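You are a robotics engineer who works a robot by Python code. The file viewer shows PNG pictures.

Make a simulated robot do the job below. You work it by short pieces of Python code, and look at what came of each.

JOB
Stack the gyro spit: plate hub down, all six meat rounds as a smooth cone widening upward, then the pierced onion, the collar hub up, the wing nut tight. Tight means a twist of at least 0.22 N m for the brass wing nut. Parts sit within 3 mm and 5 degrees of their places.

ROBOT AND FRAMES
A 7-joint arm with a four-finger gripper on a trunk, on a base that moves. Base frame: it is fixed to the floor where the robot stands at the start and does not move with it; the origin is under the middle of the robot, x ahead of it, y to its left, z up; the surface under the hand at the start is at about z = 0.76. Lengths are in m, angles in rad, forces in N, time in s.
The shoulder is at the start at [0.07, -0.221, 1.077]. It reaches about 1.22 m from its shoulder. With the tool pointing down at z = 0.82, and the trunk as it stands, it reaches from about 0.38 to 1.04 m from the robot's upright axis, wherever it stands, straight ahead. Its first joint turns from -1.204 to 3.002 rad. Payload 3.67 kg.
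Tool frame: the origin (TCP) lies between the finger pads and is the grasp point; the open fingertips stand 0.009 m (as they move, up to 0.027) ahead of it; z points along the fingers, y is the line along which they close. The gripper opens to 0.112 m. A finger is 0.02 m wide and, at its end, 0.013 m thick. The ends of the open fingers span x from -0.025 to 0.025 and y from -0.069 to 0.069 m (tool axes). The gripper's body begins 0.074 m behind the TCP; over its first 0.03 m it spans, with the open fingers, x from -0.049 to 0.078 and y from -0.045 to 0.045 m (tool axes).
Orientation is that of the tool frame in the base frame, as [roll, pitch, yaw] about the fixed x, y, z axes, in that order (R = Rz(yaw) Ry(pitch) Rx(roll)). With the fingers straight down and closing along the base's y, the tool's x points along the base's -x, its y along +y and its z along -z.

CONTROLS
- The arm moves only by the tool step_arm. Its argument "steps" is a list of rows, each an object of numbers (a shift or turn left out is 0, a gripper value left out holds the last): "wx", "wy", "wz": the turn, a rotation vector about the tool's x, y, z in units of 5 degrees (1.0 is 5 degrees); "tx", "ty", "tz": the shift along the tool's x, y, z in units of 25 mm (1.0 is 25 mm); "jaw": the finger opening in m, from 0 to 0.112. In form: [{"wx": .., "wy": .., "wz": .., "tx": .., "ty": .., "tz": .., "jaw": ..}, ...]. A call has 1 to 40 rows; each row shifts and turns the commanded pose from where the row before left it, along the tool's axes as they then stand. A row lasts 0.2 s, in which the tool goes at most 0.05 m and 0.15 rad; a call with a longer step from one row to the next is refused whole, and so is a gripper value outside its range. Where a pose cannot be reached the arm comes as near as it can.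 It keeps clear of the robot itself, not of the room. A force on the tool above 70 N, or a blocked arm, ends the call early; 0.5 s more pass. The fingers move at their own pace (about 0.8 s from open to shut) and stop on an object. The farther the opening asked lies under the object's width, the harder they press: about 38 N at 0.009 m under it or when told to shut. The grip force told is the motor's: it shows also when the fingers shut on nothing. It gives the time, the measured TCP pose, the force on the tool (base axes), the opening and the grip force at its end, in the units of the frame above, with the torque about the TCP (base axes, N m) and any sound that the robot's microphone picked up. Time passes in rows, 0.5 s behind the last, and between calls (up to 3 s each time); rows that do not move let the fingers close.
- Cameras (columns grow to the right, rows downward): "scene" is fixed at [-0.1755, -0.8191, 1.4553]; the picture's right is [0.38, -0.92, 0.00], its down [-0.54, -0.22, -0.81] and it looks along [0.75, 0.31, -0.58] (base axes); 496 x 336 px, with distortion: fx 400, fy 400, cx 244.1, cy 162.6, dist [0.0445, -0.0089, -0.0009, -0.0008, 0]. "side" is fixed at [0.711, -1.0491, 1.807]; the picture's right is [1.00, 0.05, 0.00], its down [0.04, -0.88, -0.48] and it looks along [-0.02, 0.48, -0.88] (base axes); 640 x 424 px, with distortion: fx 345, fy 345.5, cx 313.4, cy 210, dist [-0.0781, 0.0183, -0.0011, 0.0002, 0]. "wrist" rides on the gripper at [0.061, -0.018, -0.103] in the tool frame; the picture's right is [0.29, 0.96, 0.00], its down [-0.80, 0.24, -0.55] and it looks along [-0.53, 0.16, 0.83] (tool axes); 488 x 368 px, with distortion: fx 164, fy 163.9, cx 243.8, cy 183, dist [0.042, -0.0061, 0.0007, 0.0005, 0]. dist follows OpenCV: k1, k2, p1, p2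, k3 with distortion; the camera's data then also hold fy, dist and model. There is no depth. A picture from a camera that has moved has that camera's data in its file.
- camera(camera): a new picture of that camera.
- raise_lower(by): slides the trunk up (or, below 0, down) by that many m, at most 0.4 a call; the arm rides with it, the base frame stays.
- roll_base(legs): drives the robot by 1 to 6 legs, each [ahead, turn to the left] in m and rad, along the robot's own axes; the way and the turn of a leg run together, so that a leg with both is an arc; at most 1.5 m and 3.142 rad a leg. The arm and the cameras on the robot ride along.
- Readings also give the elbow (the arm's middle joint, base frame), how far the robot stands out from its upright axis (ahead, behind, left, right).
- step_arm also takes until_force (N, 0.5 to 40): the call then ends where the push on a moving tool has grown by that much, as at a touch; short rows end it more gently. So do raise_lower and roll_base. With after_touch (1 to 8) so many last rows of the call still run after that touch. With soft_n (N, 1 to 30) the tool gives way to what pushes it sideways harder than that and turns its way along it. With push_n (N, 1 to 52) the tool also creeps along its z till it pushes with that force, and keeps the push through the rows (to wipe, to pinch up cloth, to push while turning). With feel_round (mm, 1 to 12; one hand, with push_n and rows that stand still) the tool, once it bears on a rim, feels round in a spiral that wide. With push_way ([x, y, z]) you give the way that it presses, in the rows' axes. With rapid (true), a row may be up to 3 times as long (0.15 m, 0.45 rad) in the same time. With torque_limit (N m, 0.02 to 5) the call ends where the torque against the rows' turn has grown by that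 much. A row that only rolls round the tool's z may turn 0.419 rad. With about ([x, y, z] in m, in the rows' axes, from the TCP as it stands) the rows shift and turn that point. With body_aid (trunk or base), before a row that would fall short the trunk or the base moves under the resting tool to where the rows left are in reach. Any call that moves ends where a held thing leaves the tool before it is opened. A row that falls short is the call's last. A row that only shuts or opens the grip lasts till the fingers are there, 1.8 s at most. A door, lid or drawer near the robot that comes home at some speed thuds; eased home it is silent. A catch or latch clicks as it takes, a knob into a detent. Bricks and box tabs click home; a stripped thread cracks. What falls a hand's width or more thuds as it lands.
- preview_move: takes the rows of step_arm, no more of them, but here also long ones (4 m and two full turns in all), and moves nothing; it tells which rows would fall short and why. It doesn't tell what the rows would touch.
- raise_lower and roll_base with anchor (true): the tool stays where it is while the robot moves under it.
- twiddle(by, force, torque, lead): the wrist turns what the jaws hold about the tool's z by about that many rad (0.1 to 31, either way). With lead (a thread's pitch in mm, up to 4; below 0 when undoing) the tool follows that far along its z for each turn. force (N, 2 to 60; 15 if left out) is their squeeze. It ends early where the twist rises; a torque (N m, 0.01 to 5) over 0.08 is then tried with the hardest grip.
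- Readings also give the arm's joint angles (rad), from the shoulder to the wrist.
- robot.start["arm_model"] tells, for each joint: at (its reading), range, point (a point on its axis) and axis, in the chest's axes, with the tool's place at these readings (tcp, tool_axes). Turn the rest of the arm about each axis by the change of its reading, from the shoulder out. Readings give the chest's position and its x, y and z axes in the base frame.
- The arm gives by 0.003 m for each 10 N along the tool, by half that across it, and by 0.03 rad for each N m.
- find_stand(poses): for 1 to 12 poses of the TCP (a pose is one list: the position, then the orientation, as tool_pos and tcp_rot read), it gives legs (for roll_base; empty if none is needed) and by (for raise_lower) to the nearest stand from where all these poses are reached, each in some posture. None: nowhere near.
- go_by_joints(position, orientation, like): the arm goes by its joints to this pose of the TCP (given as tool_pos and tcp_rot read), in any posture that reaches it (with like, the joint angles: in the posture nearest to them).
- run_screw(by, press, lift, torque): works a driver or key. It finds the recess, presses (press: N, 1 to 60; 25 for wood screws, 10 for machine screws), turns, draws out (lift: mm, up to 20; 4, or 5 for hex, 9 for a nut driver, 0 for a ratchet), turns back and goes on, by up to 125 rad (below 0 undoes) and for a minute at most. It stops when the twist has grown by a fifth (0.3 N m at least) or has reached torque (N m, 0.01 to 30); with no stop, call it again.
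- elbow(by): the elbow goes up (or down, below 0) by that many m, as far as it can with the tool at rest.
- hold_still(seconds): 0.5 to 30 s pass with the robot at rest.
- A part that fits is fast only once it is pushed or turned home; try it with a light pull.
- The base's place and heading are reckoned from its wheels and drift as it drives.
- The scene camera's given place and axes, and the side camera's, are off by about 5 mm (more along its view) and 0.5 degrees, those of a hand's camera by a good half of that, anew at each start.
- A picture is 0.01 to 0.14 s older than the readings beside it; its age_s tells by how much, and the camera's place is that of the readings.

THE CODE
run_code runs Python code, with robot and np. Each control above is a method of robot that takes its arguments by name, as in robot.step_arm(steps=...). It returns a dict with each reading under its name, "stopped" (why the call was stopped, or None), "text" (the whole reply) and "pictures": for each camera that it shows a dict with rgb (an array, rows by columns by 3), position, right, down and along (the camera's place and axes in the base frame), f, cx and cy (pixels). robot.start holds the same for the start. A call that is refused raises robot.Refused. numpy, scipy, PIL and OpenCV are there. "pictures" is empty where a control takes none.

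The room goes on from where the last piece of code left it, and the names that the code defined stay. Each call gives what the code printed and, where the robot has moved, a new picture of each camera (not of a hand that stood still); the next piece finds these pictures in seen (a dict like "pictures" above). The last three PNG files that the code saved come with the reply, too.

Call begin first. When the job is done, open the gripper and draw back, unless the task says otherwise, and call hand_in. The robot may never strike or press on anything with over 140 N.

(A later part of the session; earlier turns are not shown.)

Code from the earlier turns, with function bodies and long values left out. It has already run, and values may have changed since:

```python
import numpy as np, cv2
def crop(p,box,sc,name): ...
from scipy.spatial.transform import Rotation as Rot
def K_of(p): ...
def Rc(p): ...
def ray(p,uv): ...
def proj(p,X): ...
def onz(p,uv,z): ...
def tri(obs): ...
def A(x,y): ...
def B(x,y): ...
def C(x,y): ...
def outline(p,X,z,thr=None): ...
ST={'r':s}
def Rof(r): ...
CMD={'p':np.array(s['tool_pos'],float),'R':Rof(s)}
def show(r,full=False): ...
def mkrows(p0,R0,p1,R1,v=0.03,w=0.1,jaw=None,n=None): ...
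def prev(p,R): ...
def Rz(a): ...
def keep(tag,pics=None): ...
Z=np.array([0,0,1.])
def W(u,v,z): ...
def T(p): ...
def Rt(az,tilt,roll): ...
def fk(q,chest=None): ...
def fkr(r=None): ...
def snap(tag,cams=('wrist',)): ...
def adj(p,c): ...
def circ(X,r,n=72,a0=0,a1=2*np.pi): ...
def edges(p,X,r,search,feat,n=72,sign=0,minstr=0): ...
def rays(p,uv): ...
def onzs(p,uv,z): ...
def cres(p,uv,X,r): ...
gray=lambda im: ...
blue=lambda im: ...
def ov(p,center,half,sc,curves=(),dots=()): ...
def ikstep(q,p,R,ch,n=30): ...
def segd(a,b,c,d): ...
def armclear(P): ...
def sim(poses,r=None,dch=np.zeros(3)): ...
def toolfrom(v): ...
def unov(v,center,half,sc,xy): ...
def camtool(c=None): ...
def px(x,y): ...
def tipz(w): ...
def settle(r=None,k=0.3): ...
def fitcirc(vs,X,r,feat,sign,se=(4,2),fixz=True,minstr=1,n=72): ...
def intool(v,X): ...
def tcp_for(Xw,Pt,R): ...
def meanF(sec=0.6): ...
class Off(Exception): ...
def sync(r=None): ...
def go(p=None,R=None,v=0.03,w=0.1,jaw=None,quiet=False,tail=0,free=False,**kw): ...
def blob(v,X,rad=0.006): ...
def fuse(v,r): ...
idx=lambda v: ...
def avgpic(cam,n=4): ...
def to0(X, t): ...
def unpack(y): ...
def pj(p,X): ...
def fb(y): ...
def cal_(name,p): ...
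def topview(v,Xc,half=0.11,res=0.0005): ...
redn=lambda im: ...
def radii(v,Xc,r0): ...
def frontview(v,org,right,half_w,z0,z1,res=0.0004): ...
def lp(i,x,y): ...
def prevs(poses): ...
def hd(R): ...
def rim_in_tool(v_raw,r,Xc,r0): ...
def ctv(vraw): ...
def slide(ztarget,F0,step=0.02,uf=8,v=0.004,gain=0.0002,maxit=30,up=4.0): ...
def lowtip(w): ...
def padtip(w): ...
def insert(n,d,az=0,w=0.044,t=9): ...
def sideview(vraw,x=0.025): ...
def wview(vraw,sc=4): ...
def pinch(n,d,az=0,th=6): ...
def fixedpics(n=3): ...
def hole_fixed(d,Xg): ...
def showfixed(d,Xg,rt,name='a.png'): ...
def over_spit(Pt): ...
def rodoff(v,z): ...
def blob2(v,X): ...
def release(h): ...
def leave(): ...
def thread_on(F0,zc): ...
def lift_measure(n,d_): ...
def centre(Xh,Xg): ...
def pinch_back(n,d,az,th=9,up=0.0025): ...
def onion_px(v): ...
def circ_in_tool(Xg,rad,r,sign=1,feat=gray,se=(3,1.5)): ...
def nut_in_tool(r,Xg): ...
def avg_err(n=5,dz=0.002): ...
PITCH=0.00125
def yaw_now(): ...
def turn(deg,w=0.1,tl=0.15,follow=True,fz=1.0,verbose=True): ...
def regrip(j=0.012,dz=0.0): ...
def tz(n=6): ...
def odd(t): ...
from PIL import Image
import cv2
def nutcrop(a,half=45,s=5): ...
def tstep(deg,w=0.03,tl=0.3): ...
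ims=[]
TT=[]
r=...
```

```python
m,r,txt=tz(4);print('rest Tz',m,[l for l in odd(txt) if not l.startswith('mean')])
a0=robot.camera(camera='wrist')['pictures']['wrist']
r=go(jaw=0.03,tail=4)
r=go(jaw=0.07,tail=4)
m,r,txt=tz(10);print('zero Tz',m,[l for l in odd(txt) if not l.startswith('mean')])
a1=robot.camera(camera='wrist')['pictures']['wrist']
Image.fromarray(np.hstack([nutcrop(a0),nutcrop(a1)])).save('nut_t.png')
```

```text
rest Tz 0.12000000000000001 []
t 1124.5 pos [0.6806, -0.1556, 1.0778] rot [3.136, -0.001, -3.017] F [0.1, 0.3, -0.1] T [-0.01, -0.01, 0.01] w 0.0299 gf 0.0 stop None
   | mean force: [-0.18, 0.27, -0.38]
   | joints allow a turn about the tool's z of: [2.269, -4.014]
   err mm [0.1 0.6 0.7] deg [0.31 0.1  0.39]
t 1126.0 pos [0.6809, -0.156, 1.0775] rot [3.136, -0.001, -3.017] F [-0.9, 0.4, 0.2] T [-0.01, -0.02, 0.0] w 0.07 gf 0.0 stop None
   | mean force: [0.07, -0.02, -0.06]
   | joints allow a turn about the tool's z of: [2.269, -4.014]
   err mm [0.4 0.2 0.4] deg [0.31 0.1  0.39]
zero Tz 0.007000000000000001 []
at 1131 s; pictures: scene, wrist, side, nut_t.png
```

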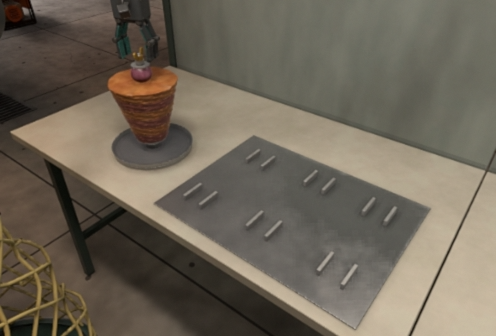

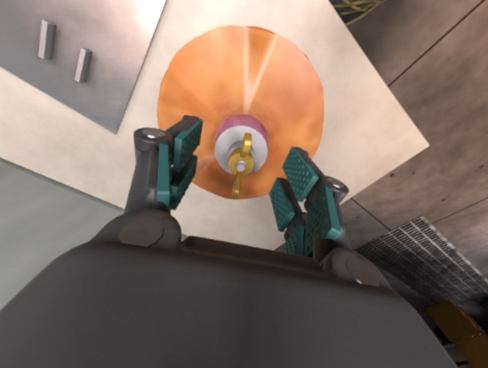

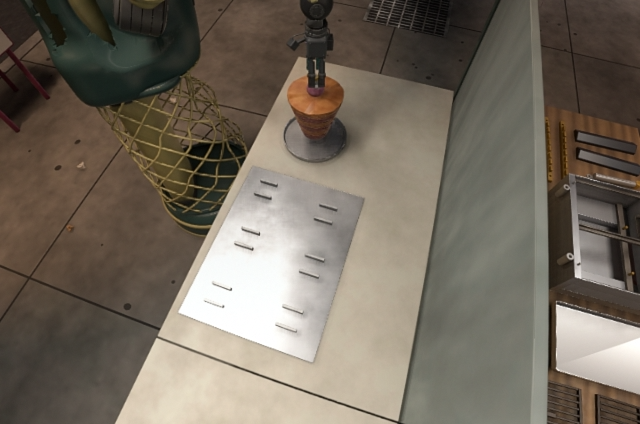

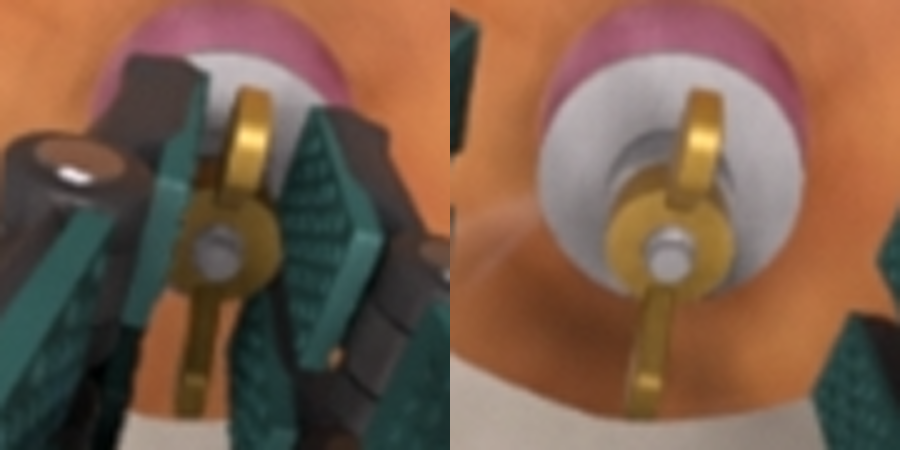

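```python
r=go(jaw=0.09,tail=3,quiet=True)
r=go(CMD['p']+Z*0.09,v=0.012,tail=2)
print(r['text'])
```

```text
t 1134.4 pos [0.6822, -0.1569, 1.1652] rot [3.136, -0.001, -3.017] F [-0.3, 0.8, 0.1] T [-0.02, -0.02, -0.02] w 0.09 gf 0.2 stop None
   | mean force: [0.01, 0.12, -0.08]
   | joints allow a turn about the tool's z of: [1.745, -4.014]
   err mm [ 1.7 -0.7 -1.9] deg [0.31 0.1  0.39]
time_s: 1134.4
tool_pos: [0.6822, -0.1569, 1.1652]
tcp_rot: [3.136, -0.001, -3.017]
force: [-0.3, 0.8, 0.1]
mean force: [0.01, 0.12, -0.08]
torque: [-0.02, -0.02, -0.02]
width: 0.09
grasp_force: 0.2
joint angles: [2.862, 0.099, -0.279, 2.306, -0.021, -0.539, -0.045]
elbow: [0.4025, -0.1817, 1.7819]
joints allow a turn about the tool's z of: [1.745, -4.014]
trunk travel left (down, up): [-0.743, 0.097]
robot x, y, heading: [0.0747, -0.0003, 0.356]
stands out: [0.58, 0.28, 0.3, 0.429]
chest position: [0.0753, -0.0003, 1.2954]
chest axes: [[0.9372, 0.3488, -0.0004], [-0.3488, 0.9372, 0.0006], [0.0006, -0.0004, 1.0]]
at 1134 s; pictures: scene, wrist, side
```

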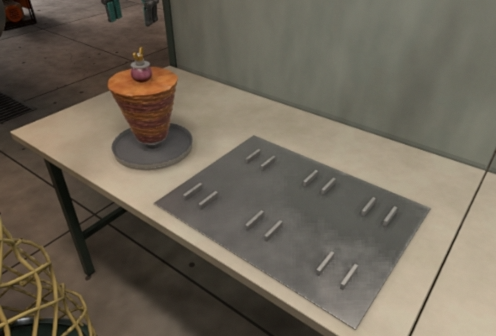

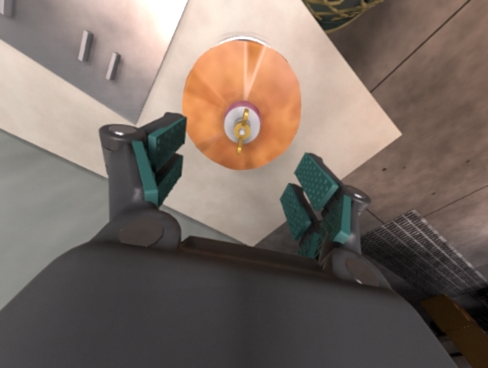

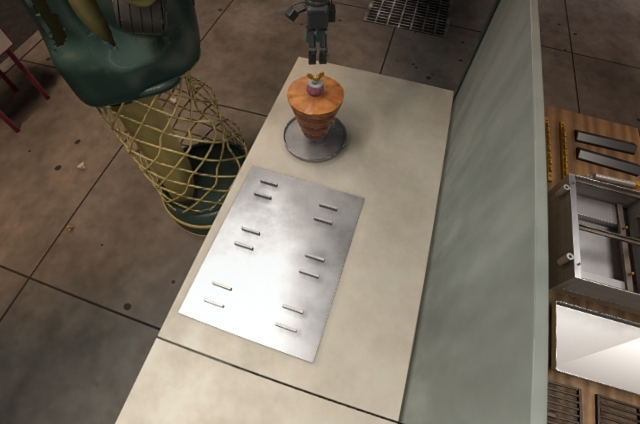

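```python
print(T(CMD['p']))
tp=T(CMD['p']);tgt=W(tp[0]-0.02,tp[1]-0.22,1.17)
print(tgt)
rows=mkrows(CMD['p'],CMD['R'],tgt,CMD['R'],0.02,0.1)
pv=robot.preview_move(steps=rows);print(pv['text'])
```

```text
[0.6977 0.0258 1.1671]
[ 0.604  -0.3635  1.17  ]
every row is in reach
at 1134 s; pictures: scene, wrist, side
```

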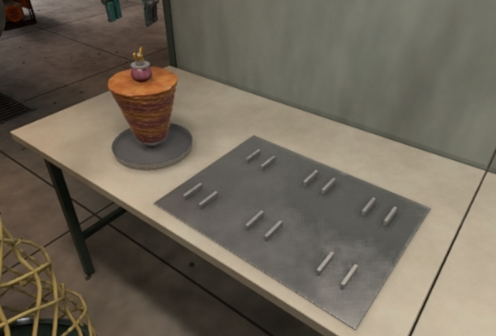

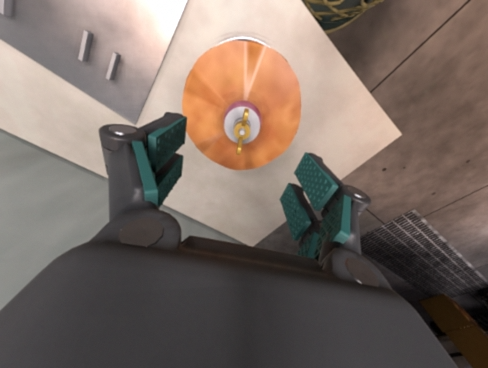

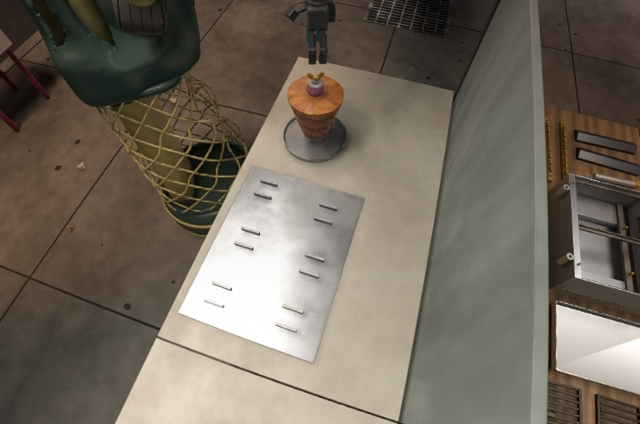

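```python
r=go(tgt,v=0.02,jaw=0.11,tail=2)
r=robot.hold_still(seconds=5);print([l for l in odd(r['text'])])
def avg(cam,n=8):
    return np.mean([robot.camera(camera=cam)['pictures'][cam]['rgb'].astype(float) for i in range(n)],0).astype(np.uint8)
s=avg('scene');Image.fromarray(cv2.resize(s[35:175,80:220],None,fx=7,fy=7,interpolation=cv2.INTER_CUBIC)).save('fin_scene.png')
s=avg('side');Image.fromarray(cv2.resize(s[60:170,262:372],None,fx=8,fy=8,interpolation=cv2.INTER_CUBIC)).save('fin_side.png')
s=avg('wrist');Image.fromarray(cv2.resize(s,None,fx=2.5,fy=2.5,interpolation=cv2.INTER_CUBIC)).save('fin_wrist.png')
```

```text
t 1137.4 pos [0.6051, -0.3641, 1.1681] rot [3.134, 0.0, -3.018] F [-0.4, 0.1, 0.8] T [0.02, 0.02, 0.0] w 0.11 gf 0.0 stop None
   | mean force: [-0.14, -0.41, 0.21]
   | joints allow a turn about the tool's z of: [4.712, -2.269]
   err mm [ 1.1 -0.6 -1.9] deg [0.43 0.05 0.33]
[]
at 1142 s; pictures: scene, wrist, side, fin_scene.png, fin_side.png, fin_wrist.png
```

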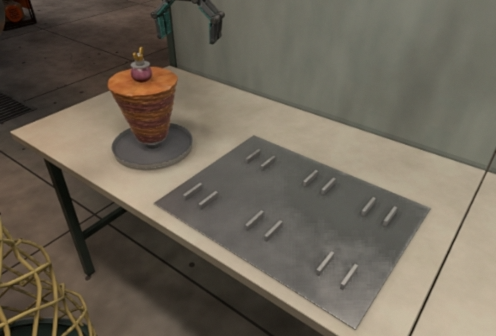

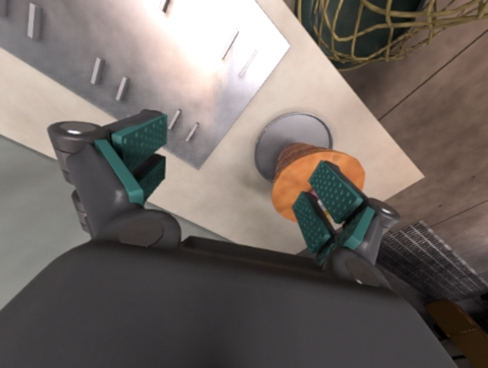

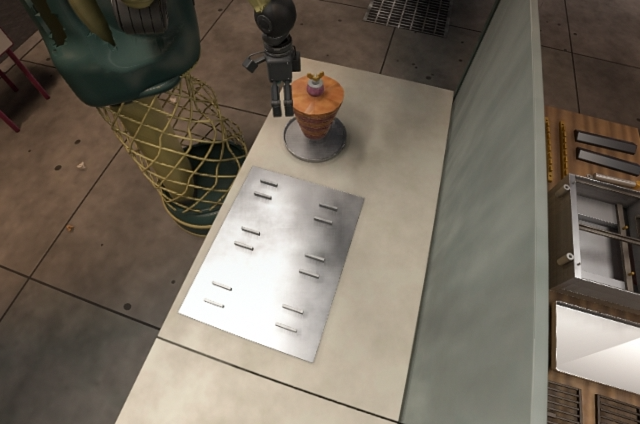

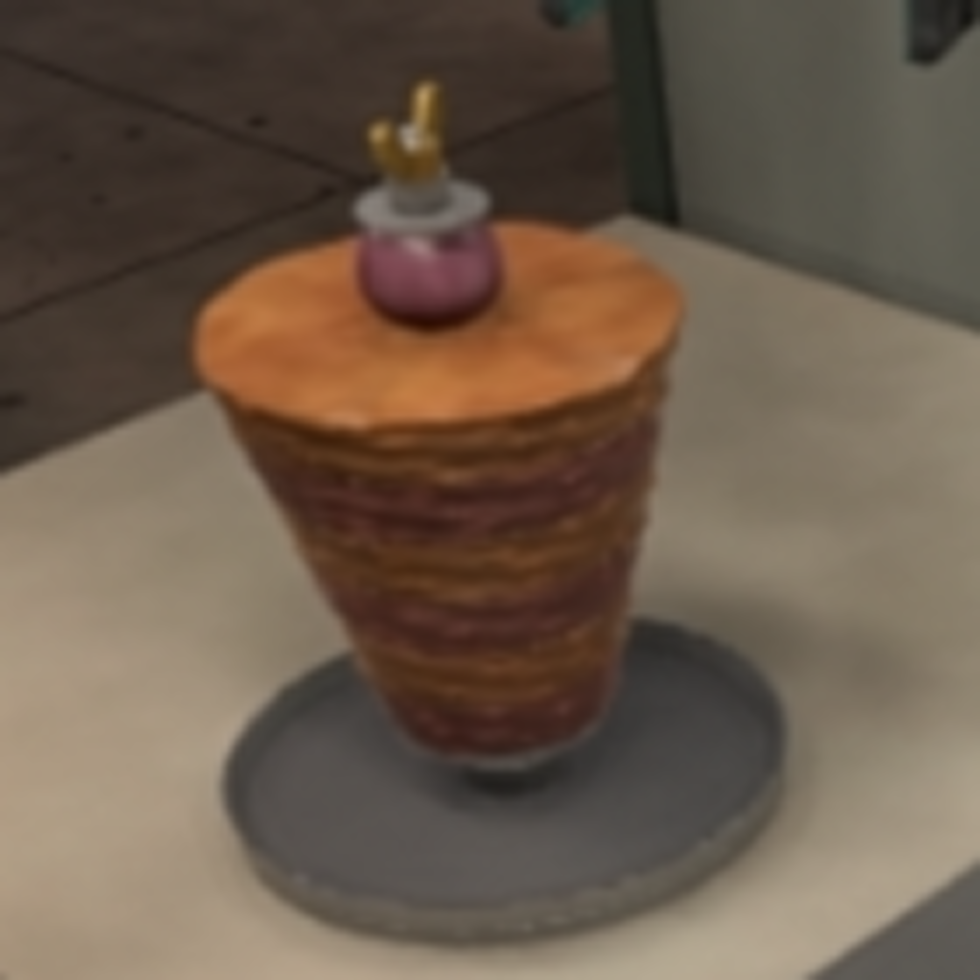

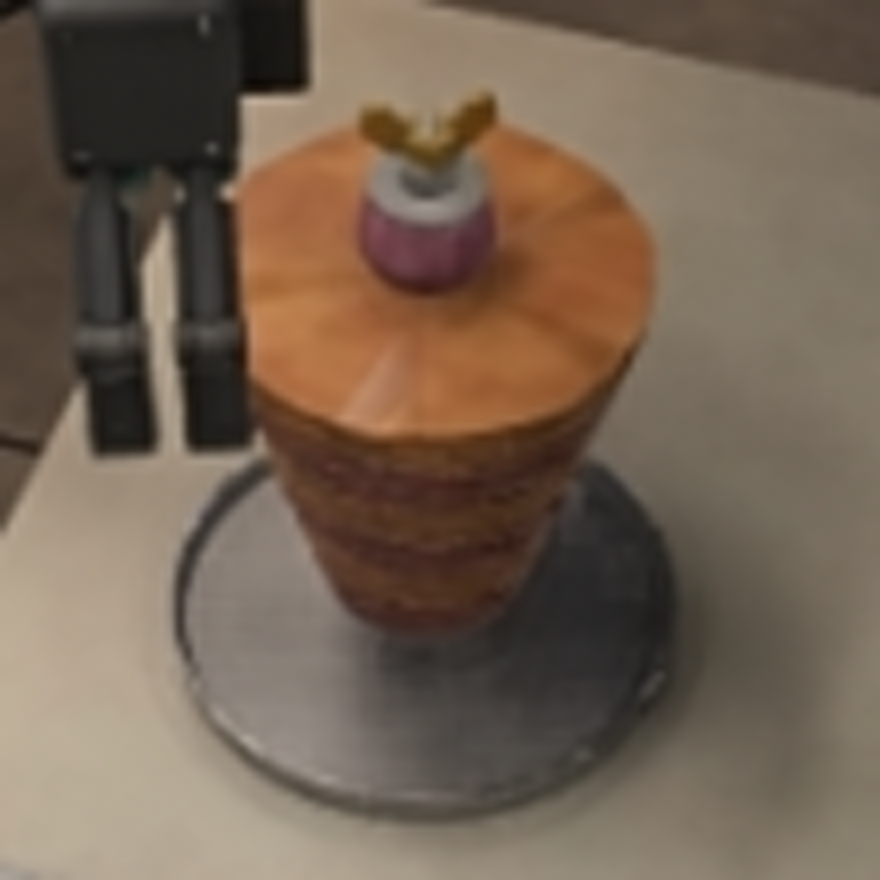

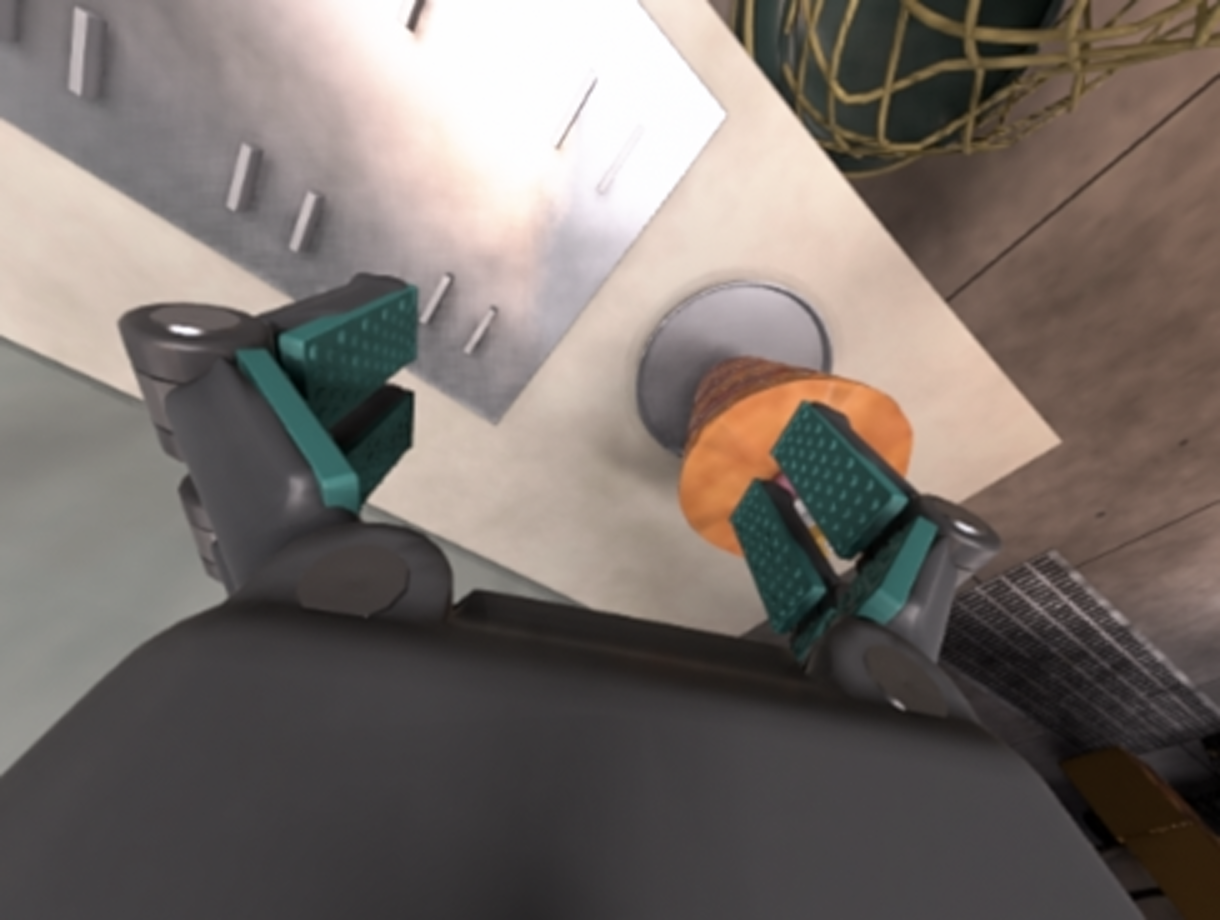

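Request:
hand_in()

```text
Handed in.
```

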